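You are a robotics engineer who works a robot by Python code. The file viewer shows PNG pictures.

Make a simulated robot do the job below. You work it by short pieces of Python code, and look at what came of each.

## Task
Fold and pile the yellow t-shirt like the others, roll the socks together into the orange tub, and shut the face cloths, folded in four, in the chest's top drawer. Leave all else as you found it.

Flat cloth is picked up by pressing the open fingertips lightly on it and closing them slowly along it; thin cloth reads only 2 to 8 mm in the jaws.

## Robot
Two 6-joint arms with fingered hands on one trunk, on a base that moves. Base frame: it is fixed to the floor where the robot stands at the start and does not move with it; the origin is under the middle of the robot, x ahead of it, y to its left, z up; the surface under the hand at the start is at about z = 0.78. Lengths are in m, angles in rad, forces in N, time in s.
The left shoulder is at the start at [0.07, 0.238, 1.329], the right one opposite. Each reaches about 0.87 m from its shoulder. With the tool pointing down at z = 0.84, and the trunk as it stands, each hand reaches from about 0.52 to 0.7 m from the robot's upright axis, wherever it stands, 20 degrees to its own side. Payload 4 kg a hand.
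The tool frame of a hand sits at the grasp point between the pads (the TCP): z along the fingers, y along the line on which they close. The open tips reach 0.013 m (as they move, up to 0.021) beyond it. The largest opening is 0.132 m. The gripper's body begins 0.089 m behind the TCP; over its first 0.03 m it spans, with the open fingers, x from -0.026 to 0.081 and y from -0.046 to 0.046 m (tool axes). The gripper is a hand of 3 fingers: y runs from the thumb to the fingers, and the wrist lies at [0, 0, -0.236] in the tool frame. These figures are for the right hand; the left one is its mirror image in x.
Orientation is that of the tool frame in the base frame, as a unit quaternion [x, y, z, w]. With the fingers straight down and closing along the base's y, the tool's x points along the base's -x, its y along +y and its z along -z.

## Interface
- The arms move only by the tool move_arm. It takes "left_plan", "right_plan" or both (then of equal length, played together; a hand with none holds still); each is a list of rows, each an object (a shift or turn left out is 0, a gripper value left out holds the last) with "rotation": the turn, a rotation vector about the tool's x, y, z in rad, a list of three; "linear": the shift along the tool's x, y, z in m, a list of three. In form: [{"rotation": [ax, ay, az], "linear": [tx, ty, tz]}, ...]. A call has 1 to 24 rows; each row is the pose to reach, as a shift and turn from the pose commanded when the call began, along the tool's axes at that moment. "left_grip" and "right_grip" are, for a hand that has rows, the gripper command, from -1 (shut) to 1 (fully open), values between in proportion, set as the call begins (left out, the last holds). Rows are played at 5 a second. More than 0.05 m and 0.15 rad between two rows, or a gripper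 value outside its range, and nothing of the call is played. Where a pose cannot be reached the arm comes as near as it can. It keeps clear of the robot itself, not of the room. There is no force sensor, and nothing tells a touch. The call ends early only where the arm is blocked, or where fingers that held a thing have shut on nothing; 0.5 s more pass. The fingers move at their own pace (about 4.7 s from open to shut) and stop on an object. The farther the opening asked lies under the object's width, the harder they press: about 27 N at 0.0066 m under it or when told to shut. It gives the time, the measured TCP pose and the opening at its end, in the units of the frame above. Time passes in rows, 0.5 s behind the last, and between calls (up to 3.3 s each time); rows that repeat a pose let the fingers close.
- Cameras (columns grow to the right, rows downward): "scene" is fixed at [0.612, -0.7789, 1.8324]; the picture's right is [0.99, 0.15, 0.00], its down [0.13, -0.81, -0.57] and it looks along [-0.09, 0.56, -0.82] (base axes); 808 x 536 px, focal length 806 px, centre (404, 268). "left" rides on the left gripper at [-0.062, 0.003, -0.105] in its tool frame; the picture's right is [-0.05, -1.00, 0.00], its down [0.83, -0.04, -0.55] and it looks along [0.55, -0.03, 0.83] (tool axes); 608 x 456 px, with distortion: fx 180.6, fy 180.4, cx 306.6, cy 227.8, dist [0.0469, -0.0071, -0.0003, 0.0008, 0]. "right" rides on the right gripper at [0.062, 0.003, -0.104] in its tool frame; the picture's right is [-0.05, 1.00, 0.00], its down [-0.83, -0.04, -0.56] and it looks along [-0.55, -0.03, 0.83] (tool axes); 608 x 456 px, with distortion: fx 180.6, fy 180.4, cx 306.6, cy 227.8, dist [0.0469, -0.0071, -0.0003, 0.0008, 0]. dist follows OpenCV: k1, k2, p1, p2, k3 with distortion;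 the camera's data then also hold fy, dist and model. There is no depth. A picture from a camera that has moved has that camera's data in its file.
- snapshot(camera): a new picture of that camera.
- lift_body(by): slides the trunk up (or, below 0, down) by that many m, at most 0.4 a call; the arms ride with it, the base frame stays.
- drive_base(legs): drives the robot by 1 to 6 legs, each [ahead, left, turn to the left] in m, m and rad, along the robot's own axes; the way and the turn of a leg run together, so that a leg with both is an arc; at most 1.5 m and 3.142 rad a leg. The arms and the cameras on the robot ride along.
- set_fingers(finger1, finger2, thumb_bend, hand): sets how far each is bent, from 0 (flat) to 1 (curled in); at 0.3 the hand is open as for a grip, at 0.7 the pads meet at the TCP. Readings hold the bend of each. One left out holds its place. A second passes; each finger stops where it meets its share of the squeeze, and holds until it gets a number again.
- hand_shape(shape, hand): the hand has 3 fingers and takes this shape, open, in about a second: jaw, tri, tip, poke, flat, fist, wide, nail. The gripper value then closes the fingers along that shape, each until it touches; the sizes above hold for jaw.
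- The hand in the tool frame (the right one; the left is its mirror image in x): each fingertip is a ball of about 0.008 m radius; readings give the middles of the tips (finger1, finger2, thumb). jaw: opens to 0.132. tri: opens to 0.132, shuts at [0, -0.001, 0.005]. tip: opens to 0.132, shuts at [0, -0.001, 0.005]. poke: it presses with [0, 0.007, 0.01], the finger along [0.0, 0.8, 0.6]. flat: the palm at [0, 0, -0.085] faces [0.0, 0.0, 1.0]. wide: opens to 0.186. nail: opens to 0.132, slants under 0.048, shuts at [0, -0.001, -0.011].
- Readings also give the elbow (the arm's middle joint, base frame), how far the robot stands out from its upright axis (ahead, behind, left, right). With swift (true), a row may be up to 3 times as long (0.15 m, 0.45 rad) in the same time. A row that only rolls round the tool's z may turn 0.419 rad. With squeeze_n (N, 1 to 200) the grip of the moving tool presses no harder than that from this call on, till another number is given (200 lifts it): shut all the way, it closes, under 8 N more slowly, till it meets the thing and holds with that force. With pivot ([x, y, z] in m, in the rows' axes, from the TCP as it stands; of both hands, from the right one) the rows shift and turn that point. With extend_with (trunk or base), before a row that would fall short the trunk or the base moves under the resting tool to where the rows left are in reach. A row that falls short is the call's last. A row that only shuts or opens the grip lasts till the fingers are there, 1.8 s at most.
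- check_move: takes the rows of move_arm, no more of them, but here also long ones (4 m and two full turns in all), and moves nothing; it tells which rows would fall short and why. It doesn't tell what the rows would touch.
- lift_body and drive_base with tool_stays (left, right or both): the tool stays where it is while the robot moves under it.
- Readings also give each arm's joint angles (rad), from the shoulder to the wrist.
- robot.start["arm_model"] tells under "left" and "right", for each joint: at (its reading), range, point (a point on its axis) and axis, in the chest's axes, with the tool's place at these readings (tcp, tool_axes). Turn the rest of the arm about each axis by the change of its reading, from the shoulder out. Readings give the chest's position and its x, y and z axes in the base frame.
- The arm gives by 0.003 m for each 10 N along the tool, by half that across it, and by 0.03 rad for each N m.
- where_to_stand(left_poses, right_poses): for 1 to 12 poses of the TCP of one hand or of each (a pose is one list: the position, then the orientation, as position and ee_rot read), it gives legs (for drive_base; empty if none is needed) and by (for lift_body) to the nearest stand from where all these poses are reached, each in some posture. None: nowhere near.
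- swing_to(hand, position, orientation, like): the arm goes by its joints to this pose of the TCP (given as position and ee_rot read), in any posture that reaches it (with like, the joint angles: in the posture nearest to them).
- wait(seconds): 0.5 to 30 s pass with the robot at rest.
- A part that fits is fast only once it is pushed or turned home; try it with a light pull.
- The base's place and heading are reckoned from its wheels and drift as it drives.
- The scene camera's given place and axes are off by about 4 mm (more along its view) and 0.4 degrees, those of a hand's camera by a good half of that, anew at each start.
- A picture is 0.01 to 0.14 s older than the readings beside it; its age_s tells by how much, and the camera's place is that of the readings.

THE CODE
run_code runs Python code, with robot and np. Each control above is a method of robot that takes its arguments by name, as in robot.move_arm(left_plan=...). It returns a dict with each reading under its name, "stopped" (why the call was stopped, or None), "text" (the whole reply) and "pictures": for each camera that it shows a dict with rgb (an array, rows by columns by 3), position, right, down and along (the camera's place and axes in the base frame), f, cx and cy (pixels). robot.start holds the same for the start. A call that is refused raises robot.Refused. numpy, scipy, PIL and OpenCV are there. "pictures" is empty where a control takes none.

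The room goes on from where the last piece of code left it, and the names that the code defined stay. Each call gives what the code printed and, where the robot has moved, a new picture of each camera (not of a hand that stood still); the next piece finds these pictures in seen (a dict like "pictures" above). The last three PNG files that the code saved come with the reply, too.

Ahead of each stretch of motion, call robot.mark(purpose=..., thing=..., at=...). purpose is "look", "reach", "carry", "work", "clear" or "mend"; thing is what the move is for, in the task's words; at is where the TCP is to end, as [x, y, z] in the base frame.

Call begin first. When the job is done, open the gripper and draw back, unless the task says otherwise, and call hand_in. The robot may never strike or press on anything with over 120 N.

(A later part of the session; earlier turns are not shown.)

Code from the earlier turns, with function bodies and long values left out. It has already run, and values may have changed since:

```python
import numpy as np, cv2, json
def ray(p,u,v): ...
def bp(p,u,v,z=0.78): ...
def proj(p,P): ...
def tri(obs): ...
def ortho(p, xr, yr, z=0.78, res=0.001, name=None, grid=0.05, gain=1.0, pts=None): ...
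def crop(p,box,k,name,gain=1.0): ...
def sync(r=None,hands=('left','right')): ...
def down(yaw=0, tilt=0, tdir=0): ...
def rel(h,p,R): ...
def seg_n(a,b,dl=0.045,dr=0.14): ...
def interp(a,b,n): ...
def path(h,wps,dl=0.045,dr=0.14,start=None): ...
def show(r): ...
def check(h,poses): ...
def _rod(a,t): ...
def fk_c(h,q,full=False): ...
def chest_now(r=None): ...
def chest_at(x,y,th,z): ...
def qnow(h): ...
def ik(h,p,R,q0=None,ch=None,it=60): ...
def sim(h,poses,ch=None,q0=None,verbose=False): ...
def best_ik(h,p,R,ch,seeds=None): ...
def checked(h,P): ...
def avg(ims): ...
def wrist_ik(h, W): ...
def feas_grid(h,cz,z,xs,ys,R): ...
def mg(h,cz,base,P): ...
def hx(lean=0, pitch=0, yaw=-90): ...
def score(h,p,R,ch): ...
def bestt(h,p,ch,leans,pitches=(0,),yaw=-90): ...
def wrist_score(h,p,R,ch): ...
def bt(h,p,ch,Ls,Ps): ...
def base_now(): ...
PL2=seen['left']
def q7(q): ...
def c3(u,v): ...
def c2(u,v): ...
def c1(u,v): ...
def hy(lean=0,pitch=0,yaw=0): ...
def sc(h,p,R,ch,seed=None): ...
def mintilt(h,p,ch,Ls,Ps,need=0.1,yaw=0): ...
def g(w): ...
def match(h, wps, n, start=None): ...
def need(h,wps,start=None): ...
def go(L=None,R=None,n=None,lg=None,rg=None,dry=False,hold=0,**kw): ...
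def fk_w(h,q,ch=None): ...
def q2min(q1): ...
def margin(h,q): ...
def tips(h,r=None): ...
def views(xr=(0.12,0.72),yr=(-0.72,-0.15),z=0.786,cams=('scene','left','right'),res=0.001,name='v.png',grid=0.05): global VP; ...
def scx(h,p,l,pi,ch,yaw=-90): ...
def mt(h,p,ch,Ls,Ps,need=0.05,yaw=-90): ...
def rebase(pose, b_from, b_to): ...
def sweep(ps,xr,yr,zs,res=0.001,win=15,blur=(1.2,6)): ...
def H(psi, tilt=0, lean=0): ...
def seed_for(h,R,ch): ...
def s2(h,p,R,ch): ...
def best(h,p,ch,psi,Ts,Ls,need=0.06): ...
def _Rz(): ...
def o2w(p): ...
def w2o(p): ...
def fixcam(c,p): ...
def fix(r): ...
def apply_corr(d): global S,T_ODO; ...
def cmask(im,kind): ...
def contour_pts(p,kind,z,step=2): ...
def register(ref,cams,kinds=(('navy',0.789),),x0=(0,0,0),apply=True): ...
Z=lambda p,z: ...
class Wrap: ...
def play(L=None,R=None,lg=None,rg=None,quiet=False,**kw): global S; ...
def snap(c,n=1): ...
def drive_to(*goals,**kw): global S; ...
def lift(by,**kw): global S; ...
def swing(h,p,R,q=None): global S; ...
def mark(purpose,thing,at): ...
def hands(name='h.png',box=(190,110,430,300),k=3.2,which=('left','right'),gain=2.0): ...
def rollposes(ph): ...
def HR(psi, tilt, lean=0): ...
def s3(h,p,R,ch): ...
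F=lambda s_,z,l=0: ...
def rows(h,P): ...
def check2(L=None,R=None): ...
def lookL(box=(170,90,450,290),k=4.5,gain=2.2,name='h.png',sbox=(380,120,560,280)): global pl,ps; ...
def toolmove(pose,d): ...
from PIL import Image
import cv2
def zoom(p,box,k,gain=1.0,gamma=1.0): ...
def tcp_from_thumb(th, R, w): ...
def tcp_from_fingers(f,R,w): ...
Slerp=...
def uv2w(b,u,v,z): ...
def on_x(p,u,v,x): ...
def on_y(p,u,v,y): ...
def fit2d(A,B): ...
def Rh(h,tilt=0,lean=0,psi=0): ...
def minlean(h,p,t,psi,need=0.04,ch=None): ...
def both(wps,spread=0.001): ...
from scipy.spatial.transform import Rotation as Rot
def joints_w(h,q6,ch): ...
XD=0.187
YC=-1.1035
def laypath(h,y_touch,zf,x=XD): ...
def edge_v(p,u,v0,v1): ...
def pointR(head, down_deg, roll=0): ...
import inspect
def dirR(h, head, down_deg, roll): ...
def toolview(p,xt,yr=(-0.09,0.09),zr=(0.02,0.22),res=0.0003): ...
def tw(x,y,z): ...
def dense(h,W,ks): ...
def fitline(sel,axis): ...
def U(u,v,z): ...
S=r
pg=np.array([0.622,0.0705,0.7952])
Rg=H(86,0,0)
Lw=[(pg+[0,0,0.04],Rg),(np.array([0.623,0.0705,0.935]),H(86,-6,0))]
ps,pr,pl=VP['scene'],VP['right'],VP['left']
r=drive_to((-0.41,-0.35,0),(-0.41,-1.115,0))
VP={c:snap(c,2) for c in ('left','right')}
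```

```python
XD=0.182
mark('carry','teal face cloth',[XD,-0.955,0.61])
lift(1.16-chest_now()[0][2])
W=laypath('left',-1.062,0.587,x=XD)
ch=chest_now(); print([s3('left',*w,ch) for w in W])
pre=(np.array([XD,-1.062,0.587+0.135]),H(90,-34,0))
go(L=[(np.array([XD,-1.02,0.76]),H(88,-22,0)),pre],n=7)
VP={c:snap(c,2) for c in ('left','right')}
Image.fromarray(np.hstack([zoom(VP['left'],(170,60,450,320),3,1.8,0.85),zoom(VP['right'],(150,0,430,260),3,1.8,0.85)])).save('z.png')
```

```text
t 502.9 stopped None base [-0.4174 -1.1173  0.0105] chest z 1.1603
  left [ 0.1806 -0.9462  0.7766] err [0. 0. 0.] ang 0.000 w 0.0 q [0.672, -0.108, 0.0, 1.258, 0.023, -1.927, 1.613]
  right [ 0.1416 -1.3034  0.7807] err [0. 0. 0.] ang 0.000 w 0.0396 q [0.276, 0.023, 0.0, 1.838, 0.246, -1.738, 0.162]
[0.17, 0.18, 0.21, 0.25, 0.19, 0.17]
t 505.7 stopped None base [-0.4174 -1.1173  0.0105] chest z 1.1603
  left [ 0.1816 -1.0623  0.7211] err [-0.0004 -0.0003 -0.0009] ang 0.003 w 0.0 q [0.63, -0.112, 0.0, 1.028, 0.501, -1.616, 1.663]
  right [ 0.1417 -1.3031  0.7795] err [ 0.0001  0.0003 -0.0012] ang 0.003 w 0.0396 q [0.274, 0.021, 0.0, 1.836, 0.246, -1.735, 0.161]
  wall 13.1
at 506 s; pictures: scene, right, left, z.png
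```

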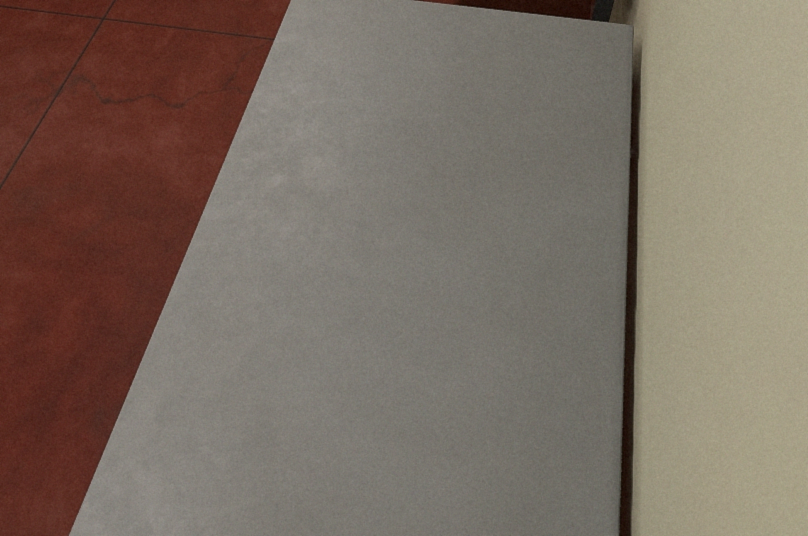

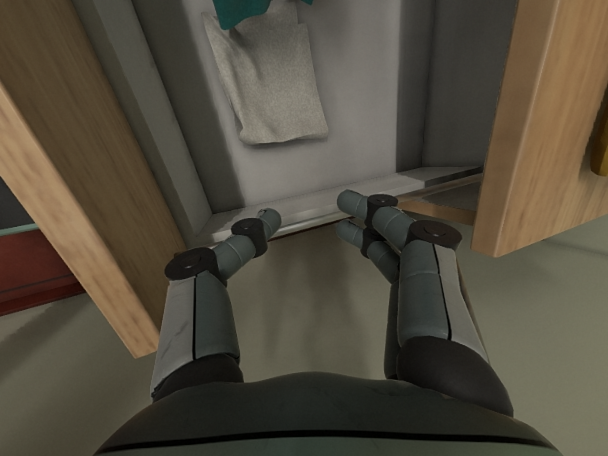

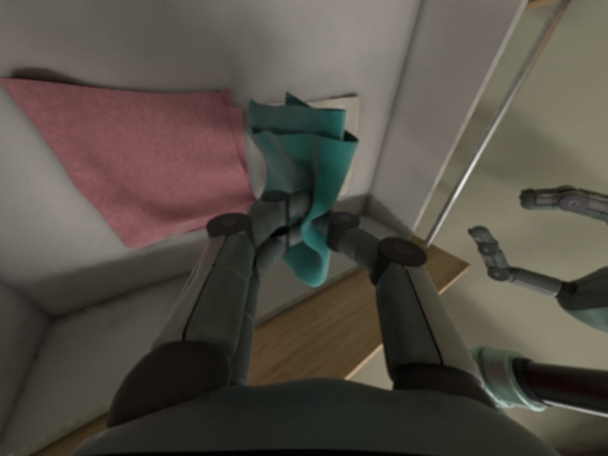

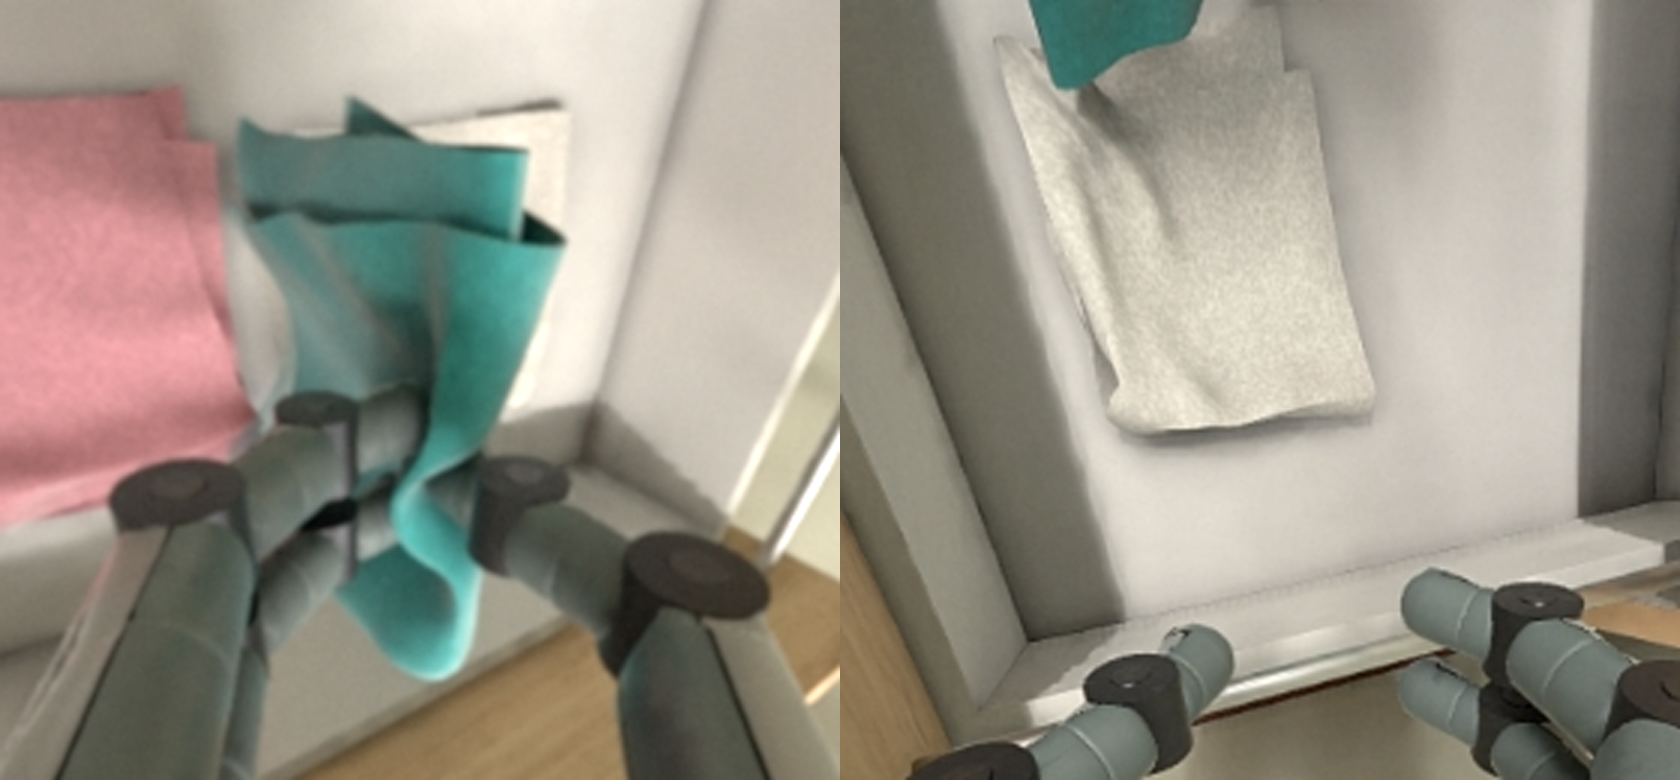

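```python
pl,pr=VP['left'],VP['right']; G0=np.array(S['left_position'])
for nm,p,uv in (('near corner',pr,(226.7,29.3)),('hem mid',pr,(255,14)),('far corner a',pl,(251,100)),('far corner b',pl,(287,92.3)),('far top layer',pl,(251,130))):
    print(nm,[np.round(bp(p,*uv,z),3).tolist() for z in (0.61,0.625,0.64)])
Image.fromarray(np.hstack([ortho(pl,(0.05,0.35),(-1.28,-0.83),z=0.585,res=0.0006,gain=1.7),ortho(pr,(0.05,0.35),(-1.28,-0.83),z=0.585,res=0.0006,gain=1.7)])).save('v.png')
```

```text
near corner [[0.135, -1.123, 0.61], [0.133, -1.131, 0.625], [0.132, -1.138, 0.64]]
hem mid [[0.169, -1.11, 0.61], [0.166, -1.118, 0.625], [0.163, -1.127, 0.64]]
far corner a [[0.245, -1.072, 0.61], [0.245, -1.066, 0.625], [0.245, -1.061, 0.64]]
far corner b [[0.253, -1.109, 0.61], [0.253, -1.1, 0.625], [0.252, -1.092, 0.64]]
far top layer [[0.222, -1.069, 0.61], [0.224, -1.064, 0.625], [0.225, -1.058, 0.64]]
at 506 s; pictures: v.png
```

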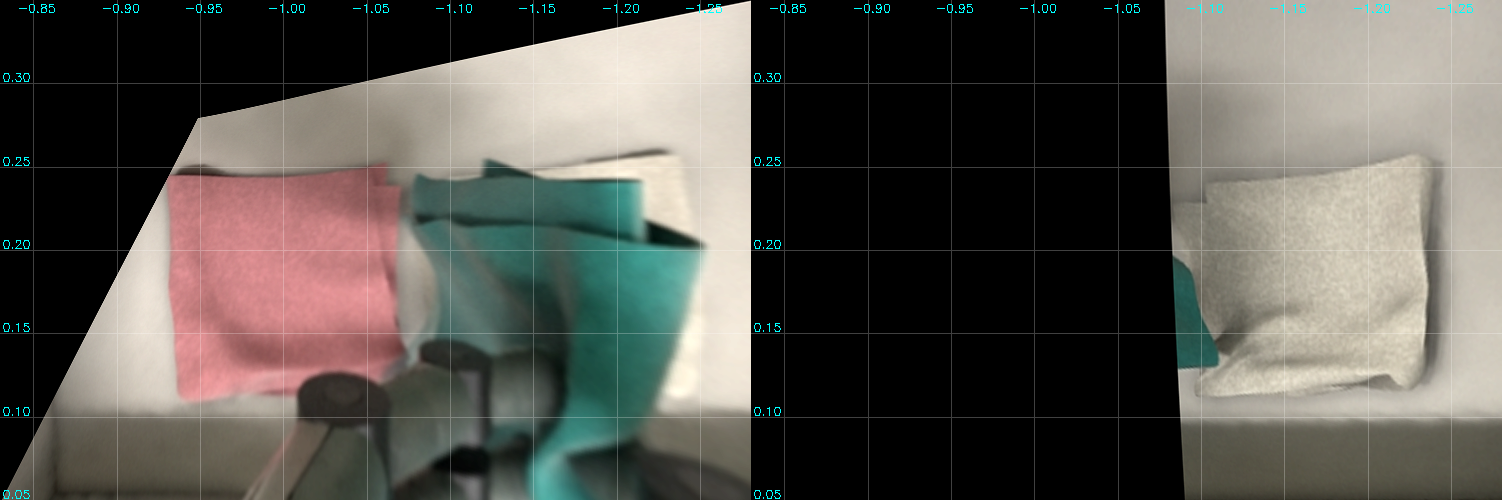

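```python
XD=0.183
W=[(np.array([XD,y,z]),H(90,-t,0)) for y,z,t in ((-1.058,0.705,35),(-1.029,0.686,32),(-0.995,0.650,26),(-0.964,0.617,19),(-0.956,0.611,18))]
Lp=dense('left',W,[2,2,3,3,2]); print(sim('left',Lp))
if check2(Lp,None):
    mark('carry','teal face cloth',Lp[-1][0])
    play(L=Lp)
    VP={c:snap(c,2) for c in ('left','right')}; pl,pr=VP['left'],VP['right']
    Image.fromarray(np.hstack([zoom(pl,(100,0,608,340),2,2.0,0.85),zoom(pr,(150,0,430,226),3,1.8,0.85)[:680] if False else cv2.resize(zoom(pr,(150,0,430,226),3,1.8,0.85),(840,680))])).save('z.png')
```

```text
{'err': 0.0, 'margin': 0.16, 'jump': np.float64(0.05), 'q': array([ 0.71, -0.02,  0.63,  0.31, -1.35,  1.5 ])}
t 510.6 stopped None base [-0.4174 -1.1173  0.0105] chest z 1.1603
  left [ 0.1838 -0.9563  0.6102] err [ 0.0008 -0.0003 -0.0008] ang 0.003 w 0.0 q [0.702, -0.016, 0.0, 0.649, 0.311, -1.36, 1.501]
  right [ 0.1418 -1.3029  0.7795] err [ 0.0002  0.0005 -0.0012] ang 0.003 w 0.0396 q [0.274, 0.021, 0.0, 1.836, 0.246, -1.735, 0.161]
  wall 15.0
at 511 s; pictures: scene, left, z.png
```

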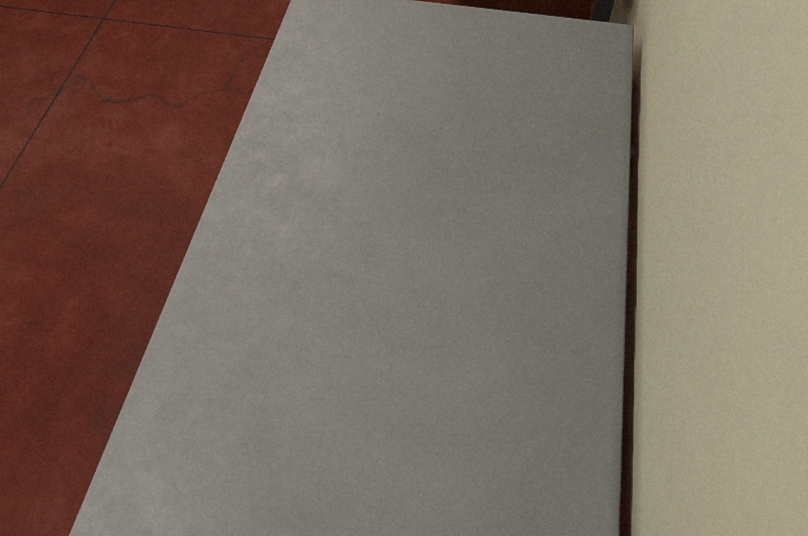

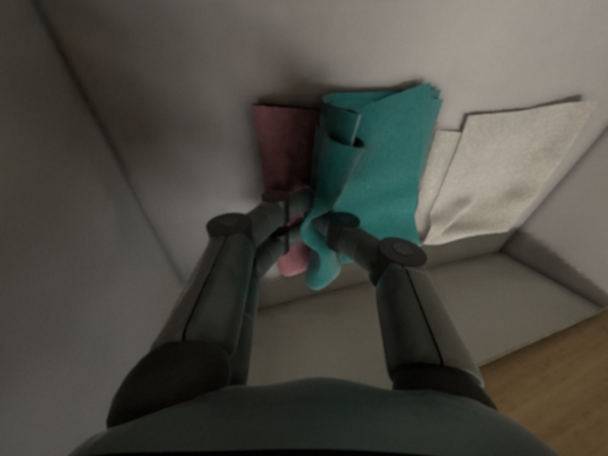

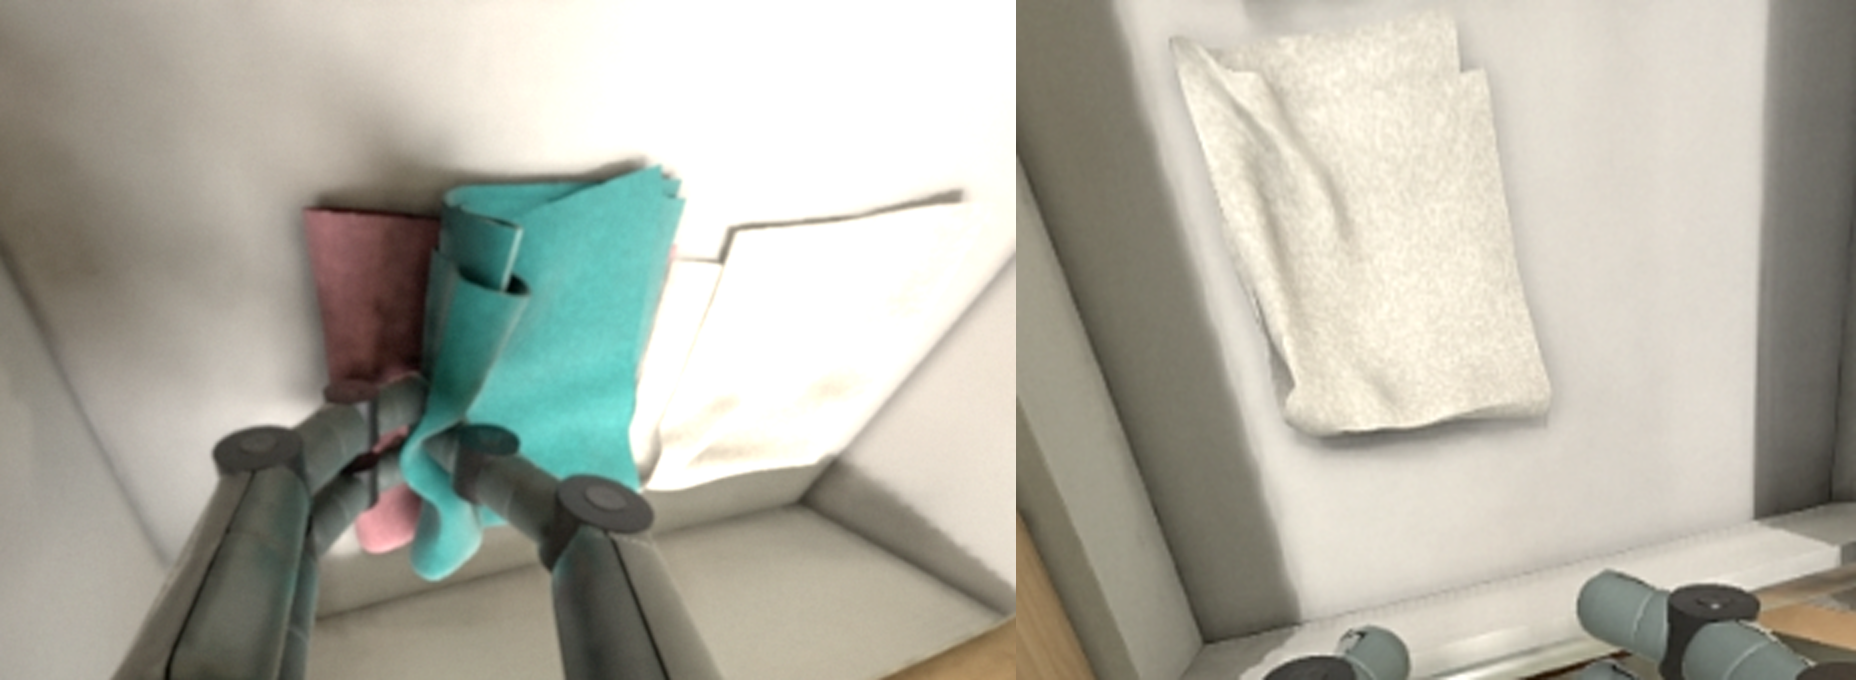

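```python
print('wall foot',np.round(bp(pl,100+10/2,255/2,0.575),3),np.round(bp(pl,100+165/2,560/2,0.575),3))
W=[(np.array([XD,-0.945,0.614]),H(90,-8,0)),(np.array([XD,-0.929,0.615]),H(90,0,0))]
Lp=dense('left',W,[3,3]); print(sim('left',Lp))
if check2(Lp,None):
    mark('clear','teal face cloth',Lp[-1][0])
    try: play(L=Lp,lg=g(0.028))
    except RuntimeError as e: print(e)
    pl=snap('left',2); Image.fromarray(zoom(pl,(130,20,580,340),2.6,1.9,0.85)).save('z.png')
```

```text
wall foot [ 0.23  -0.858  0.575] [ 0.115 -0.858  0.575]
{'err': 0.0, 'margin': 0.17, 'jump': np.float64(0.08), 'q': array([ 0.69, -0.1 ,  0.71, -0.08, -1.4 ,  1.64])}
t 512.1 stopped None base [-0.4174 -1.1173  0.0105] chest z 1.1603
  left [ 0.1831 -0.9296  0.614 ] err [ 0.0001 -0.0006 -0.001 ] ang 0.005 w 0.0274 q [0.674, -0.096, 0.0, 0.74, -0.073, -1.412, 1.632]
  right [ 0.1417 -1.3031  0.7795] err [ 0.0001  0.0003 -0.0012] ang 0.003 w 0.0396 q [0.274, 0.021, 0.0, 1.836, 0.246, -1.735, 0.161]
  wall 7.3
at 512 s; pictures: scene, left, z.png
```

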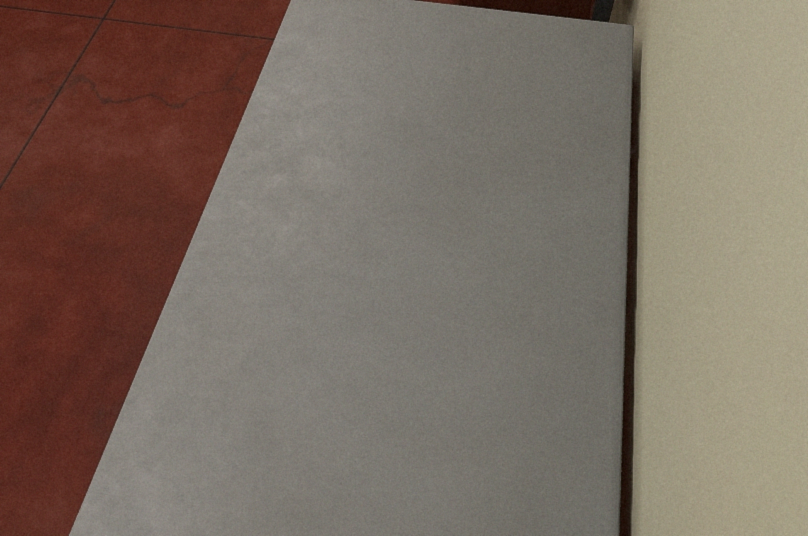

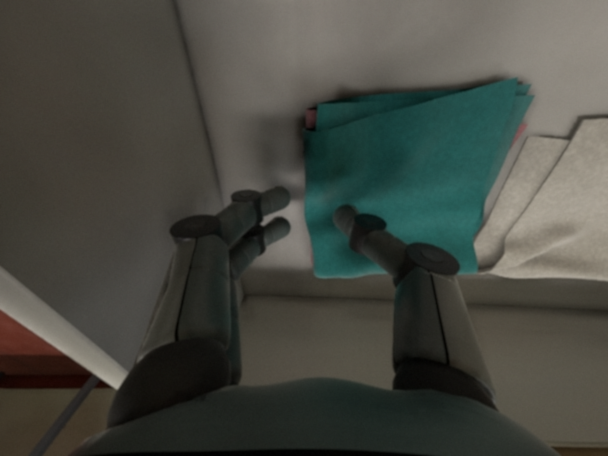

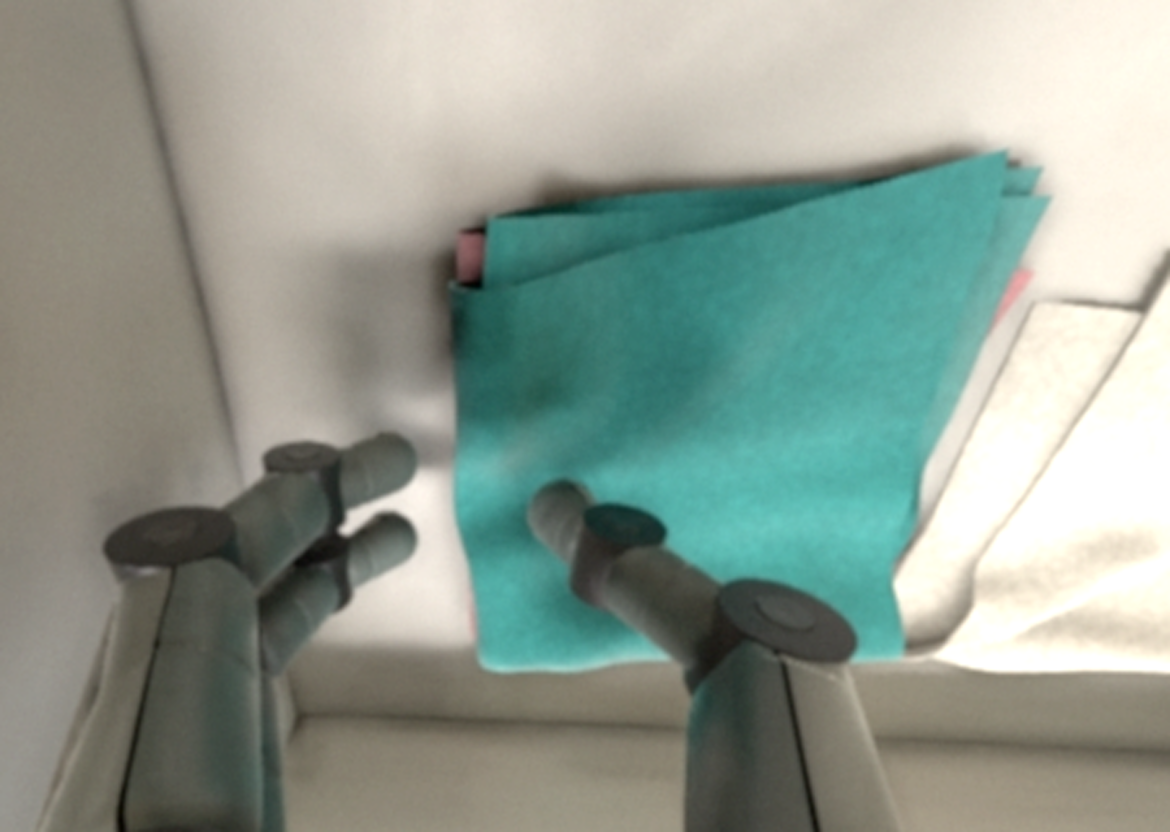

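```python
ch=chest_now()
Lw=[(np.array([XD,-0.931,0.66]),H(90,-1,0)),(np.array([XD,-0.945,0.76]),H(90,-8,4)),(np.array([0.165,-0.96,0.835]),H(90,-14,18))]
Rp_=pointR(32,28,0)
Rw=[(np.array([0.10,-1.305,0.828]),H(6,36,-12)),(np.array([-0.015,-1.305,0.828]),H(22,52,-8)),(np.array([-0.04,-1.295,0.78]),H(30,60,-2)),(np.array([-0.025,-1.275,0.725]),Rp_)]
n=14
print(sim('left',match('left',Lw,n)),sim('right',match('right',Rw,n)))
q=qnow('right')
for p,R in match('right',Rw,n)+[(np.array([x,-1.275,0.725]),Rp_) for x in (0.05,0.1,0.15,0.2,0.25,0.31)]:
    q,e=ik('right',p,R,q); J=joints_w('right',q,ch); print(np.round(p,3),np.round(J[3],2),np.round(J[5],2),np.round(q,2),round(margin('right',q),2))
print(go(L=Lw,R=Rw,n=n,dry=True))
```

```text
{'err': 0.0, 'margin': 0.11, 'jump': np.float64(0.1), 'q': array([ 0.47, -0.1 ,  1.74,  0.16, -1.89,  1.63])} {'err': 0.0, 'margin': 0.01, 'jump': np.float64(0.24), 'q': array([-0.65,  0.2 ,  2.15,  0.92, -0.58, -0.89])}
[ 0.131 -1.304  0.793] [-0.25 -1.36  0.85] [ 0.03 -1.36  1.  ] [ 0.22  0.03  1.93  0.25 -1.71  0.14] 0.19
[ 0.12  -1.304  0.806] [-0.27 -1.36  0.85] [ 0.01 -1.36  1.01] [ 0.16  0.04  2.03  0.26 -1.68  0.12] 0.2
[ 0.109 -1.305  0.818] [-0.28 -1.37  0.84] [-0.02 -1.36  1.01] [ 0.1   0.05  2.13  0.27 -1.64  0.1 ] 0.21
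[ 0.095 -1.305  0.828] [-0.31 -1.37  0.84] [-0.04 -1.36  1.01] [ 0.02  0.07  2.22  0.29 -1.59  0.08] 0.24
[ 0.071 -1.305  0.828] [-0.34 -1.39  0.84] [-0.07 -1.37  1.01] [-0.09  0.13  2.3   0.35 -1.51  0.07] 0.21
[ 0.048 -1.305  0.828] [-0.38 -1.42  0.85] [-0.1  -1.37  1.  ] [-0.2   0.21  2.38  0.41 -1.39  0.06] 0.14
[ 0.024 -1.305  0.828] [-0.42 -1.45  0.86] [-0.13 -1.38  0.99] [-0.33  0.31  2.44  0.47 -1.25  0.07] 0.08
[ 0.001 -1.305  0.828] [-0.45 -1.49  0.89] [-0.16 -1.39  0.98] [-0.47  0.44  2.49  0.5  -1.07  0.1 ] 0.03
[-0.018 -1.304  0.823] [-0.47 -1.51  0.91] [-0.18 -1.39  0.96] [-0.59  0.53  2.5   0.51 -0.88  0.08] 0.01
[-0.026 -1.3    0.806] [-0.49 -1.51  0.92] [-0.2  -1.4   0.94] [-0.66  0.49  2.45  0.54 -0.75 -0.07] 0.06
[-0.035 -1.297  0.789] [-0.51 -1.5   0.92] [-0.21 -1.4   0.91] [-0.72  0.46  2.4   0.62 -0.63 -0.26] 0.11
[-0.037 -1.291  0.77 ] [-0.52 -1.47  0.92] [-0.21 -1.4   0.89] [-0.73  0.38  2.33  0.74 -0.57 -0.5 ] 0.19
[-0.031 -1.283  0.748] [-0.52 -1.44  0.9 ] [-0.21 -1.39  0.86] [-0.69  0.28  2.24  0.83 -0.58 -0.71] 0.28
[-0.025 -1.275  0.725] [-0.51 -1.42  0.89] [-0.2  -1.39  0.84] [-0.65  0.2   2.15  0.92 -0.58 -0.89] 0.26
[ 0.05  -1.275  0.725] [-0.44 -1.41  0.86] [-0.13 -1.39  0.84] [-0.41  0.16  2.01  0.85 -0.69 -0.82] 0.3
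[ 0.1   -1.275  0.725] [-0.39 -1.4   0.85] [-0.08 -1.39  0.84] [-0.25  0.14  1.88  0.83 -0.74 -0.81] 0.32
[ 0.15  -1.275  0.725] [-0.34 -1.39  0.84] [-0.03 -1.39  0.84] [-0.09  0.12  1.74  0.82 -0.76 -0.82] 0.3
[ 0.2   -1.275  0.725] [-0.29 -1.39  0.84] [ 0.02 -1.39  0.84] [ 0.07  0.1   1.57  0.83 -0.77 -0.85] 0.27
[ 0.25  -1.275  0.725] [-0.24 -1.38  0.86] [ 0.07 -1.39  0.84] [ 0.23  0.09  1.37  0.86 -0.75 -0.91] 0.24
[ 0.31  -1.275  0.725] [-0.18 -1.37  0.89] [ 0.13 -1.39  0.84] [ 0.45  0.07  1.06  0.92 -0.7  -1.02] 0.27
rows 14 ok True {'err': 0.0, 'margin': 0.11, 'jump': np.float64(0.1), 'q': array([ 0.47, -0.1 ,  1.74,  0.16, -1.89,  1.63])} {'err': 0.0, 'margin': 0.01, 'jump': np.float64(0.24), 'q': array([-0.65,  0.2 ,  2.15,  0.92, -0.58, -0.89])}
True
at 512 s; pictures: scene
```

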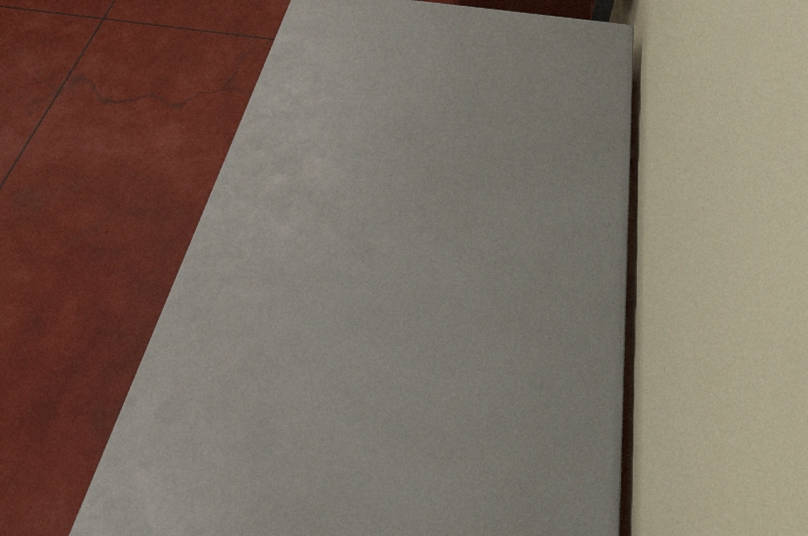

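```python
Rl_=pointR(-30,28,-90)
R0=H(90,-8,4); sl=Slerp([0,1],Rot.concatenate([R0,Rl_]))
LwA=[(np.array([XD,-0.931,0.66]),H(90,-1,0)),(np.array([XD-0.005,-0.945,0.755]),R0),(np.array([0.14,-0.955,0.815]),sl(0.3))]
LwB=[(np.array([0.06,-0.955,0.815]),sl(0.65)),(np.array([-0.005,-0.955,0.805]),sl(0.95)),(np.array([-0.022,-0.965,0.77]),Rl_),(np.array([-0.012,-0.975,0.725]),Rl_)]
RwA=[(np.array([0.135,-1.295,0.84]),H(0,32,-14))]
q=qnow('left')
for p,R in match('left',LwA+LwB,20)+[(np.array([x,-0.975,0.725]),Rl_) for x in (0.05,0.1,0.15,0.2,0.25,0.31)]:
    q,e=ik('left',p,R,q); J=joints_w('left',q,ch); print(np.round(p,3),np.round(J[3],2),np.round(J[5],2),np.round(q,2),round(margin('left',q),2))
print(go(L=LwA+LwB,R=RwA,n=20,dry=True))
```

```text
[ 0.183 -0.93   0.644] [-0.13 -0.91  0.93] [ 0.18 -0.93  0.88] [ 0.66 -0.1   0.86 -0.07 -1.52  1.63] 0.16
[ 0.182 -0.933  0.672] [-0.14 -0.91  0.92] [ 0.18 -0.92  0.91] [ 0.63 -0.1   0.99 -0.05 -1.62  1.62] 0.16
[ 0.181 -0.937  0.701] [-0.14 -0.91  0.92] [ 0.17 -0.92  0.94] [ 0.61 -0.1   1.12 -0.01 -1.7   1.61] 0.15
[ 0.179 -0.941  0.729] [-0.15 -0.91  0.91] [ 0.17 -0.92  0.96] [ 0.59 -0.1   1.23  0.03 -1.77  1.62] 0.15
[ 0.177 -0.945  0.757] [-0.15 -0.91  0.91] [ 0.16 -0.91  0.99] [ 0.58 -0.09  1.33  0.06 -1.84  1.62] 0.15
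[ 0.167 -0.948  0.772] [-0.17 -0.91  0.9 ] [ 0.13 -0.91  1.  ] [ 0.51 -0.1   1.5   0.06 -1.85  1.58] 0.12
[ 0.157 -0.951  0.788] [-0.18 -0.91  0.89] [ 0.1  -0.91  1.01] [ 0.44 -0.11  1.64  0.07 -1.86  1.54] 0.09
[ 0.147 -0.953  0.804] [-0.2  -0.91  0.88] [ 0.08 -0.91  1.03] [ 0.38 -0.12  1.77  0.08 -1.85  1.5 ] 0.06
[ 0.135 -0.955  0.815] [-0.22 -0.92  0.87] [ 0.05 -0.9   1.03] [ 0.31 -0.13  1.89  0.09 -1.83  1.46] 0.03
[ 0.117 -0.955  0.815] [-0.25 -0.91  0.86] [ 0.02 -0.9   1.02] [ 0.21 -0.12  2.01  0.13 -1.77  1.42] 0.04
[ 0.099 -0.955  0.815] [-0.29 -0.91  0.85] [-0.02 -0.89  1.01] [ 0.11 -0.11  2.11  0.17 -1.7   1.38] 0.06
[ 0.081 -0.955  0.815] [-0.32 -0.9   0.84] [-0.05 -0.89  1.  ] [-0.   -0.09  2.2   0.22 -1.61  1.34] 0.09
[ 0.063 -0.955  0.815] [-0.36 -0.89  0.84] [-0.08 -0.88  0.99] [-0.11 -0.05  2.28  0.29 -1.51  1.3 ] 0.13
[ 0.046 -0.955  0.813] [-0.39 -0.88  0.84] [-0.11 -0.88  0.98] [-0.23 -0.    2.33  0.36 -1.37  1.27] 0.17
[ 0.029 -0.955  0.81 ] [-0.43 -0.86  0.85] [-0.13 -0.87  0.96] [-0.35  0.06  2.37  0.43 -1.21  1.23] 0.14
[ 0.012 -0.955  0.808] [-0.46 -0.84  0.86] [-0.16 -0.86  0.94] [-0.46  0.12  2.39  0.51 -1.04  1.17] 0.13
[-0.005 -0.955  0.804] [-0.49 -0.82  0.88] [-0.18 -0.86  0.92] [-0.57  0.19  2.39  0.6  -0.86  1.09] 0.12
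[-0.018 -0.962  0.779] [-0.51 -0.84  0.89] [-0.2  -0.86  0.89] [-0.63  0.13  2.32  0.69 -0.75  0.9 ] 0.19
[-0.018 -0.969  0.753] [-0.51 -0.85  0.89] [-0.2  -0.86  0.86] [-0.64  0.08  2.23  0.76 -0.69  0.75] 0.14
[-0.012 -0.975  0.725] [-0.51 -0.87  0.88] [-0.19 -0.87  0.84] [-0.6   0.03  2.13  0.81 -0.66  0.64] 0.09
[ 0.05  -0.975  0.725] [-0.45 -0.87  0.85] [-0.13 -0.87  0.84] [-0.4   0.02  2.01  0.74 -0.73  0.72] 0.16
[ 0.1   -0.975  0.725] [-0.4  -0.87  0.84] [-0.08 -0.87  0.84] [-0.24  0.02  1.89  0.72 -0.76  0.75] 0.19
[ 0.15  -0.975  0.725] [-0.35 -0.87  0.84] [-0.03 -0.87  0.84] [-0.09  0.01  1.75  0.71 -0.77  0.76] 0.19
[ 0.2   -0.975  0.725] [-0.3  -0.87  0.84] [ 0.02 -0.87  0.84] [ 0.07  0.01  1.58  0.72 -0.76  0.75] 0.18
[ 0.25  -0.975  0.725] [-0.25 -0.87  0.86] [ 0.07 -0.87  0.84] [ 0.23  0.01  1.38  0.74 -0.73  0.71] 0.16
[ 0.31  -0.975  0.725] [-0.18 -0.87  0.88] [ 0.13 -0.87  0.84] [ 0.45  0.01  1.07  0.82 -0.67  0.61] 0.2
rows 20 ok True {'err': 0.0, 'margin': 0.03, 'jump': np.float64(0.19), 'q': array([-0.6 ,  0.03,  2.13,  0.81, -0.66,  0.64])} {'err': 0.0, 'margin': 0.13, 'jump': np.float64(0.01), 'q': array([ 0.21, -0.03,  2.07,  0.18, -1.7 ,  0.15])}
True
at 512 s; pictures: scene
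```

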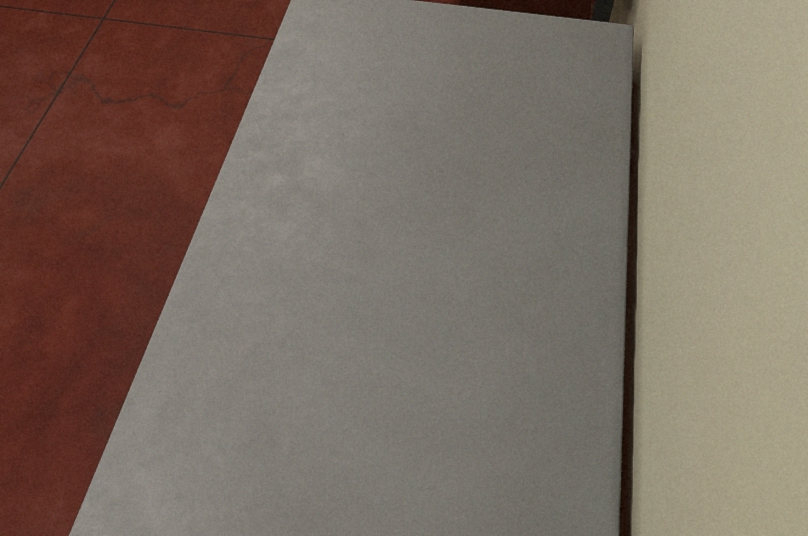

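```python
LwA=[(np.array([XD,-0.931,0.66]),H(90,-1,0)),(np.array([XD-0.005,-0.942,0.755]),R0),(np.array([0.145,-0.945,0.812]),sl(0.28))]
mark('clear','teal face cloth',LwA[-1][0])
go(L=LwA,R=RwA,n=8)
VP={c:snap(c,3) for c in ('left','right')}; pl,pr=VP['left'],VP['right']
Image.fromarray(np.hstack([ortho(pl,(0.06,0.32),(-1.28,-0.88),z=0.592,res=0.0005,gain=1.6),ortho(pr,(0.06,0.32),(-1.28,-0.88),z=0.585,res=0.0005,gain=1.6)])).save('v.png')
```

```text
t 514.8 stopped None base [-0.4174 -1.1173  0.0105] chest z 1.1603
  left [ 0.1446 -0.9452  0.8116] err [-0.0004 -0.0002 -0.0004] ang 0.004 w 0.0274 q [0.363, -0.089, 0.0, 1.831, 0.117, -1.855, 1.497]
  right [ 0.1352 -1.295   0.8396] err [ 0.0002  0.     -0.0004] ang 0.003 w 0.0396 q [0.206, -0.031, 0.0, 2.075, 0.176, -1.709, 0.15]
  wall 2.5
at 515 s; pictures: scene, right, left, v.png
```

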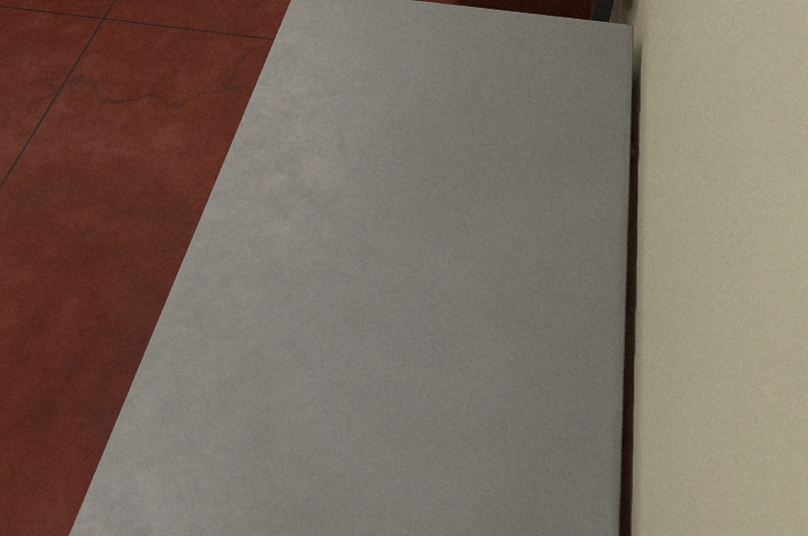

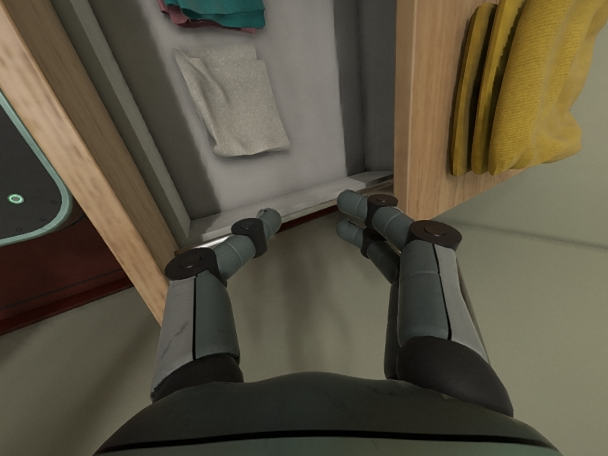

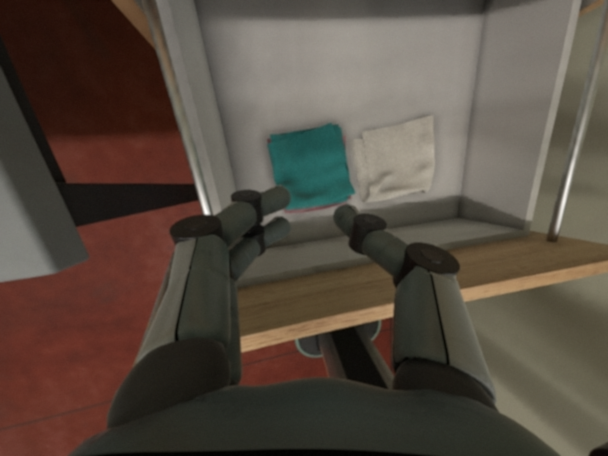

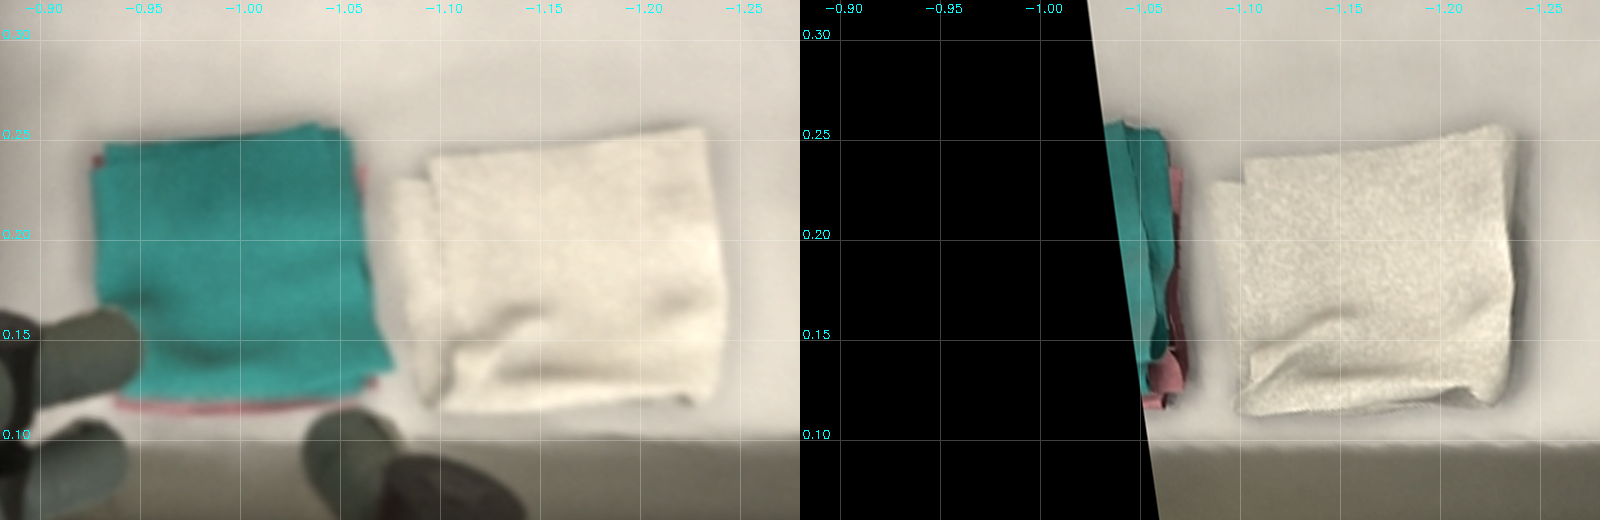

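```python
pics=[]
def scan(nm,o,d=0):
    if isinstance(o,dict):
        if 'rgb' in o and 'position' in o: pics.append((nm,o)); return
        if d<2:
            for k_,v_ in list(o.items()): scan(f'{nm}[{k_}]',v_,d+1)
    elif isinstance(o,(list,tuple)) and d<2 and len(o)<20:
        for i_,v_ in enumerate(o): scan(f'{nm}[{i_}]',v_,d+1)
for k_,v_ in list(globals().items()):
    if k_ not in ('pics',): scan(k_,v_)
scan('start',robot.start)
tg=np.array([0.55,1.6,0.8])
for nm,p_ in pics:
    if 'dist' not in p_: continue
    uv=proj(p_,tg); D=tg-p_['position']; ca=D@p_['along']/np.linalg.norm(D)
    if ca>0.35 and 0<uv[0]<608 and 0<uv[1]<456: print(nm,np.round(uv),np.round(p_['position'],2))
print(len(pics))
```

```text
PL2 [ 23. 425.] [ 0.68 -0.4   1.06]
43
at 515 s; pictures: none, as the robot has not moved
```

```python
def campose(h,p,R):
    now=snap(h); p0,R0_=np.array(S[h+'_position']),Rot.from_quat(S[h+'_ee_rot']); Rd_=R*R0_.inv()
    o={k:v for k,v in now.items()}; o['position']=p+Rd_.apply(now['position']-p0)
    for k in ('right','down','along'): o[k]=Rd_.apply(now[k])
    return o
cA=campose('right',np.array([0.74,0.1589,0.9989]),pointR(62,-6,90)); cB=campose('right',np.array([0.6981,0.0654,0.975]),pointR(56,0,90))
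for nm,uv in (('heap L',(196.6,170.5)),('heap R',(221.4,170.5)),('blue pile L',(145,175)),('blue pile R',(180,173)),('basket L',(186,212)),('basket R',(240,204)),('tan pile L',(60,229)),('tan pile R',(168,203)),('flat L',(138,187)),('flat R',(216,175)),('table far R',(229,163))):
    print(nm,[np.round(bp(cA,*uv,z),2).tolist() for z in (0.74,0.78)])
print(tri([(cA,208.5,166),(cB,180,143)]))
Image.fromarray(zoom(PL2,(0,330,160,456),6,1.6,0.85)).save('z.png')
```

```text
heap L [[0.57, 2.4, 0.74], [0.59, 2.1, 0.78]]
heap R [[0.8, 2.21, 0.74], [0.79, 1.93, 0.78]]
blue pile L [[0.13, 2.45, 0.74], [0.21, 2.14, 0.78]]
blue pile R [[0.43, 2.34, 0.74], [0.46, 2.05, 0.78]]
basket L [[0.54, 1.05, 0.74], [0.56, 0.92, 0.78]]
basket R [[0.78, 1.02, 0.74], [0.77, 0.89, 0.78]]
tan pile L [[0.11, 1.12, 0.74], [0.19, 0.99, 0.78]]
tan pile R [[0.45, 1.26, 0.74], [0.48, 1.11, 0.78]]
flat L [[0.2, 1.85, 0.74], [0.27, 1.62, 0.78]]
flat R [[0.73, 1.98, 0.74], [0.73, 1.73, 0.78]]
table far R [[0.94, 2.78, 0.74], [0.91, 2.43, 0.78]]
(array([0.695 , 2.0859, 0.8095]), [0.0005129875512217306, 0.0005129875512217494])
at 515 s; pictures: z.png
```

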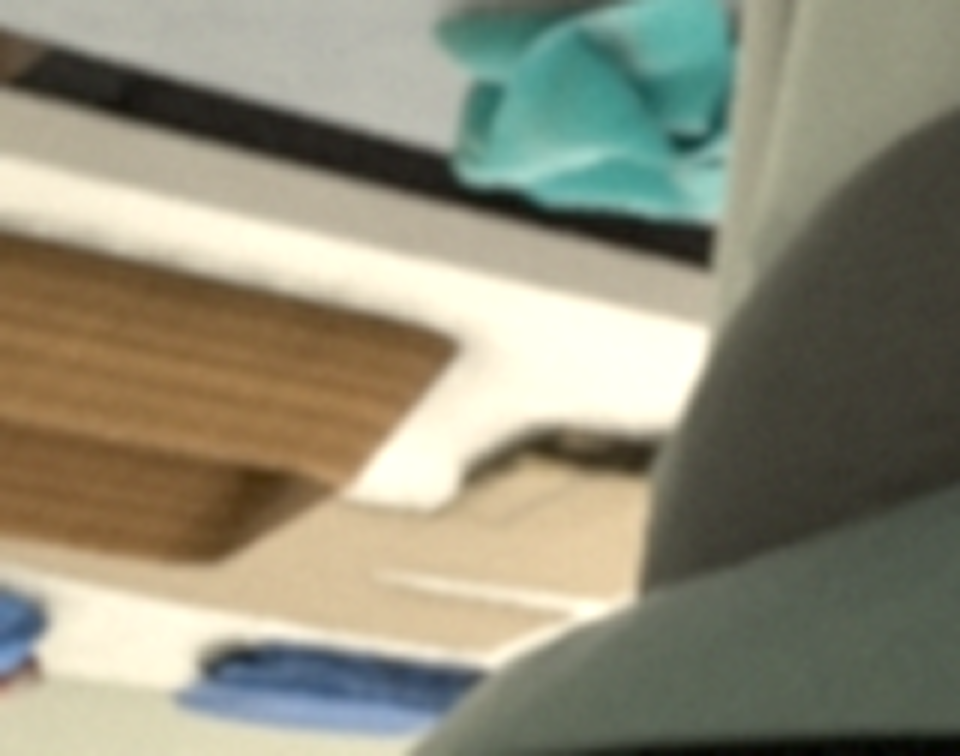

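```python
LwB=[(np.array([0.06,-0.95,0.815]),sl(0.65)),(np.array([-0.008,-0.955,0.805]),sl(0.95)),(np.array([-0.024,-0.965,0.77]),Rl_),(np.array([-0.014,-0.975,0.725]),Rl_)]
if go(L=LwB,n=12,dry=True):
    mark('reach',"chest's top drawer",LwB[-1][0])
    go(L=LwB,n=12,lg=g(0.003))
    VP={c:snap(c,2) for c in ('left','right')}; pl,pr=VP['left'],VP['right']
    Image.fromarray(np.hstack([ortho(pl,(-0.06,0.40),(-1.42,-0.75),z=0.773,res=0.0008,gain=1.6),ortho(pr,(-0.06,0.40),(-1.42,-0.75),z=0.773,res=0.0008,gain=1.6)])).save('v.png')
    print(tips('left'))
```

```text
rows 12 ok True {'err': 0.0, 'margin': 0.07, 'jump': np.float64(0.18), 'q': array([-0.61,  0.03,  2.13,  0.81, -0.66,  0.64])} 
t 517.7 stopped None base [-0.4174 -1.1173  0.0105] chest z 1.1603
  left [-0.0144 -0.9754  0.7247] err [-0.0004 -0.0004 -0.0003] ang 0.004 w 0.003 q [-0.616, 0.031, 0.0, 2.136, 0.819, -0.658, 0.637]
  right [ 0.1353 -1.2948  0.8398] err [ 0.0003  0.0002 -0.0002] ang 0.003 w 0.0396 q [0.208, -0.031, 0.0, 2.07, 0.176, -1.707, 0.15]
  wall 2.5
[[-0.0014 -0.9725  0.7328]
 [-0.0108 -0.9667  0.7122]
 [-0.0169 -0.9862  0.7234]]
at 518 s; pictures: scene, left, v.png
```

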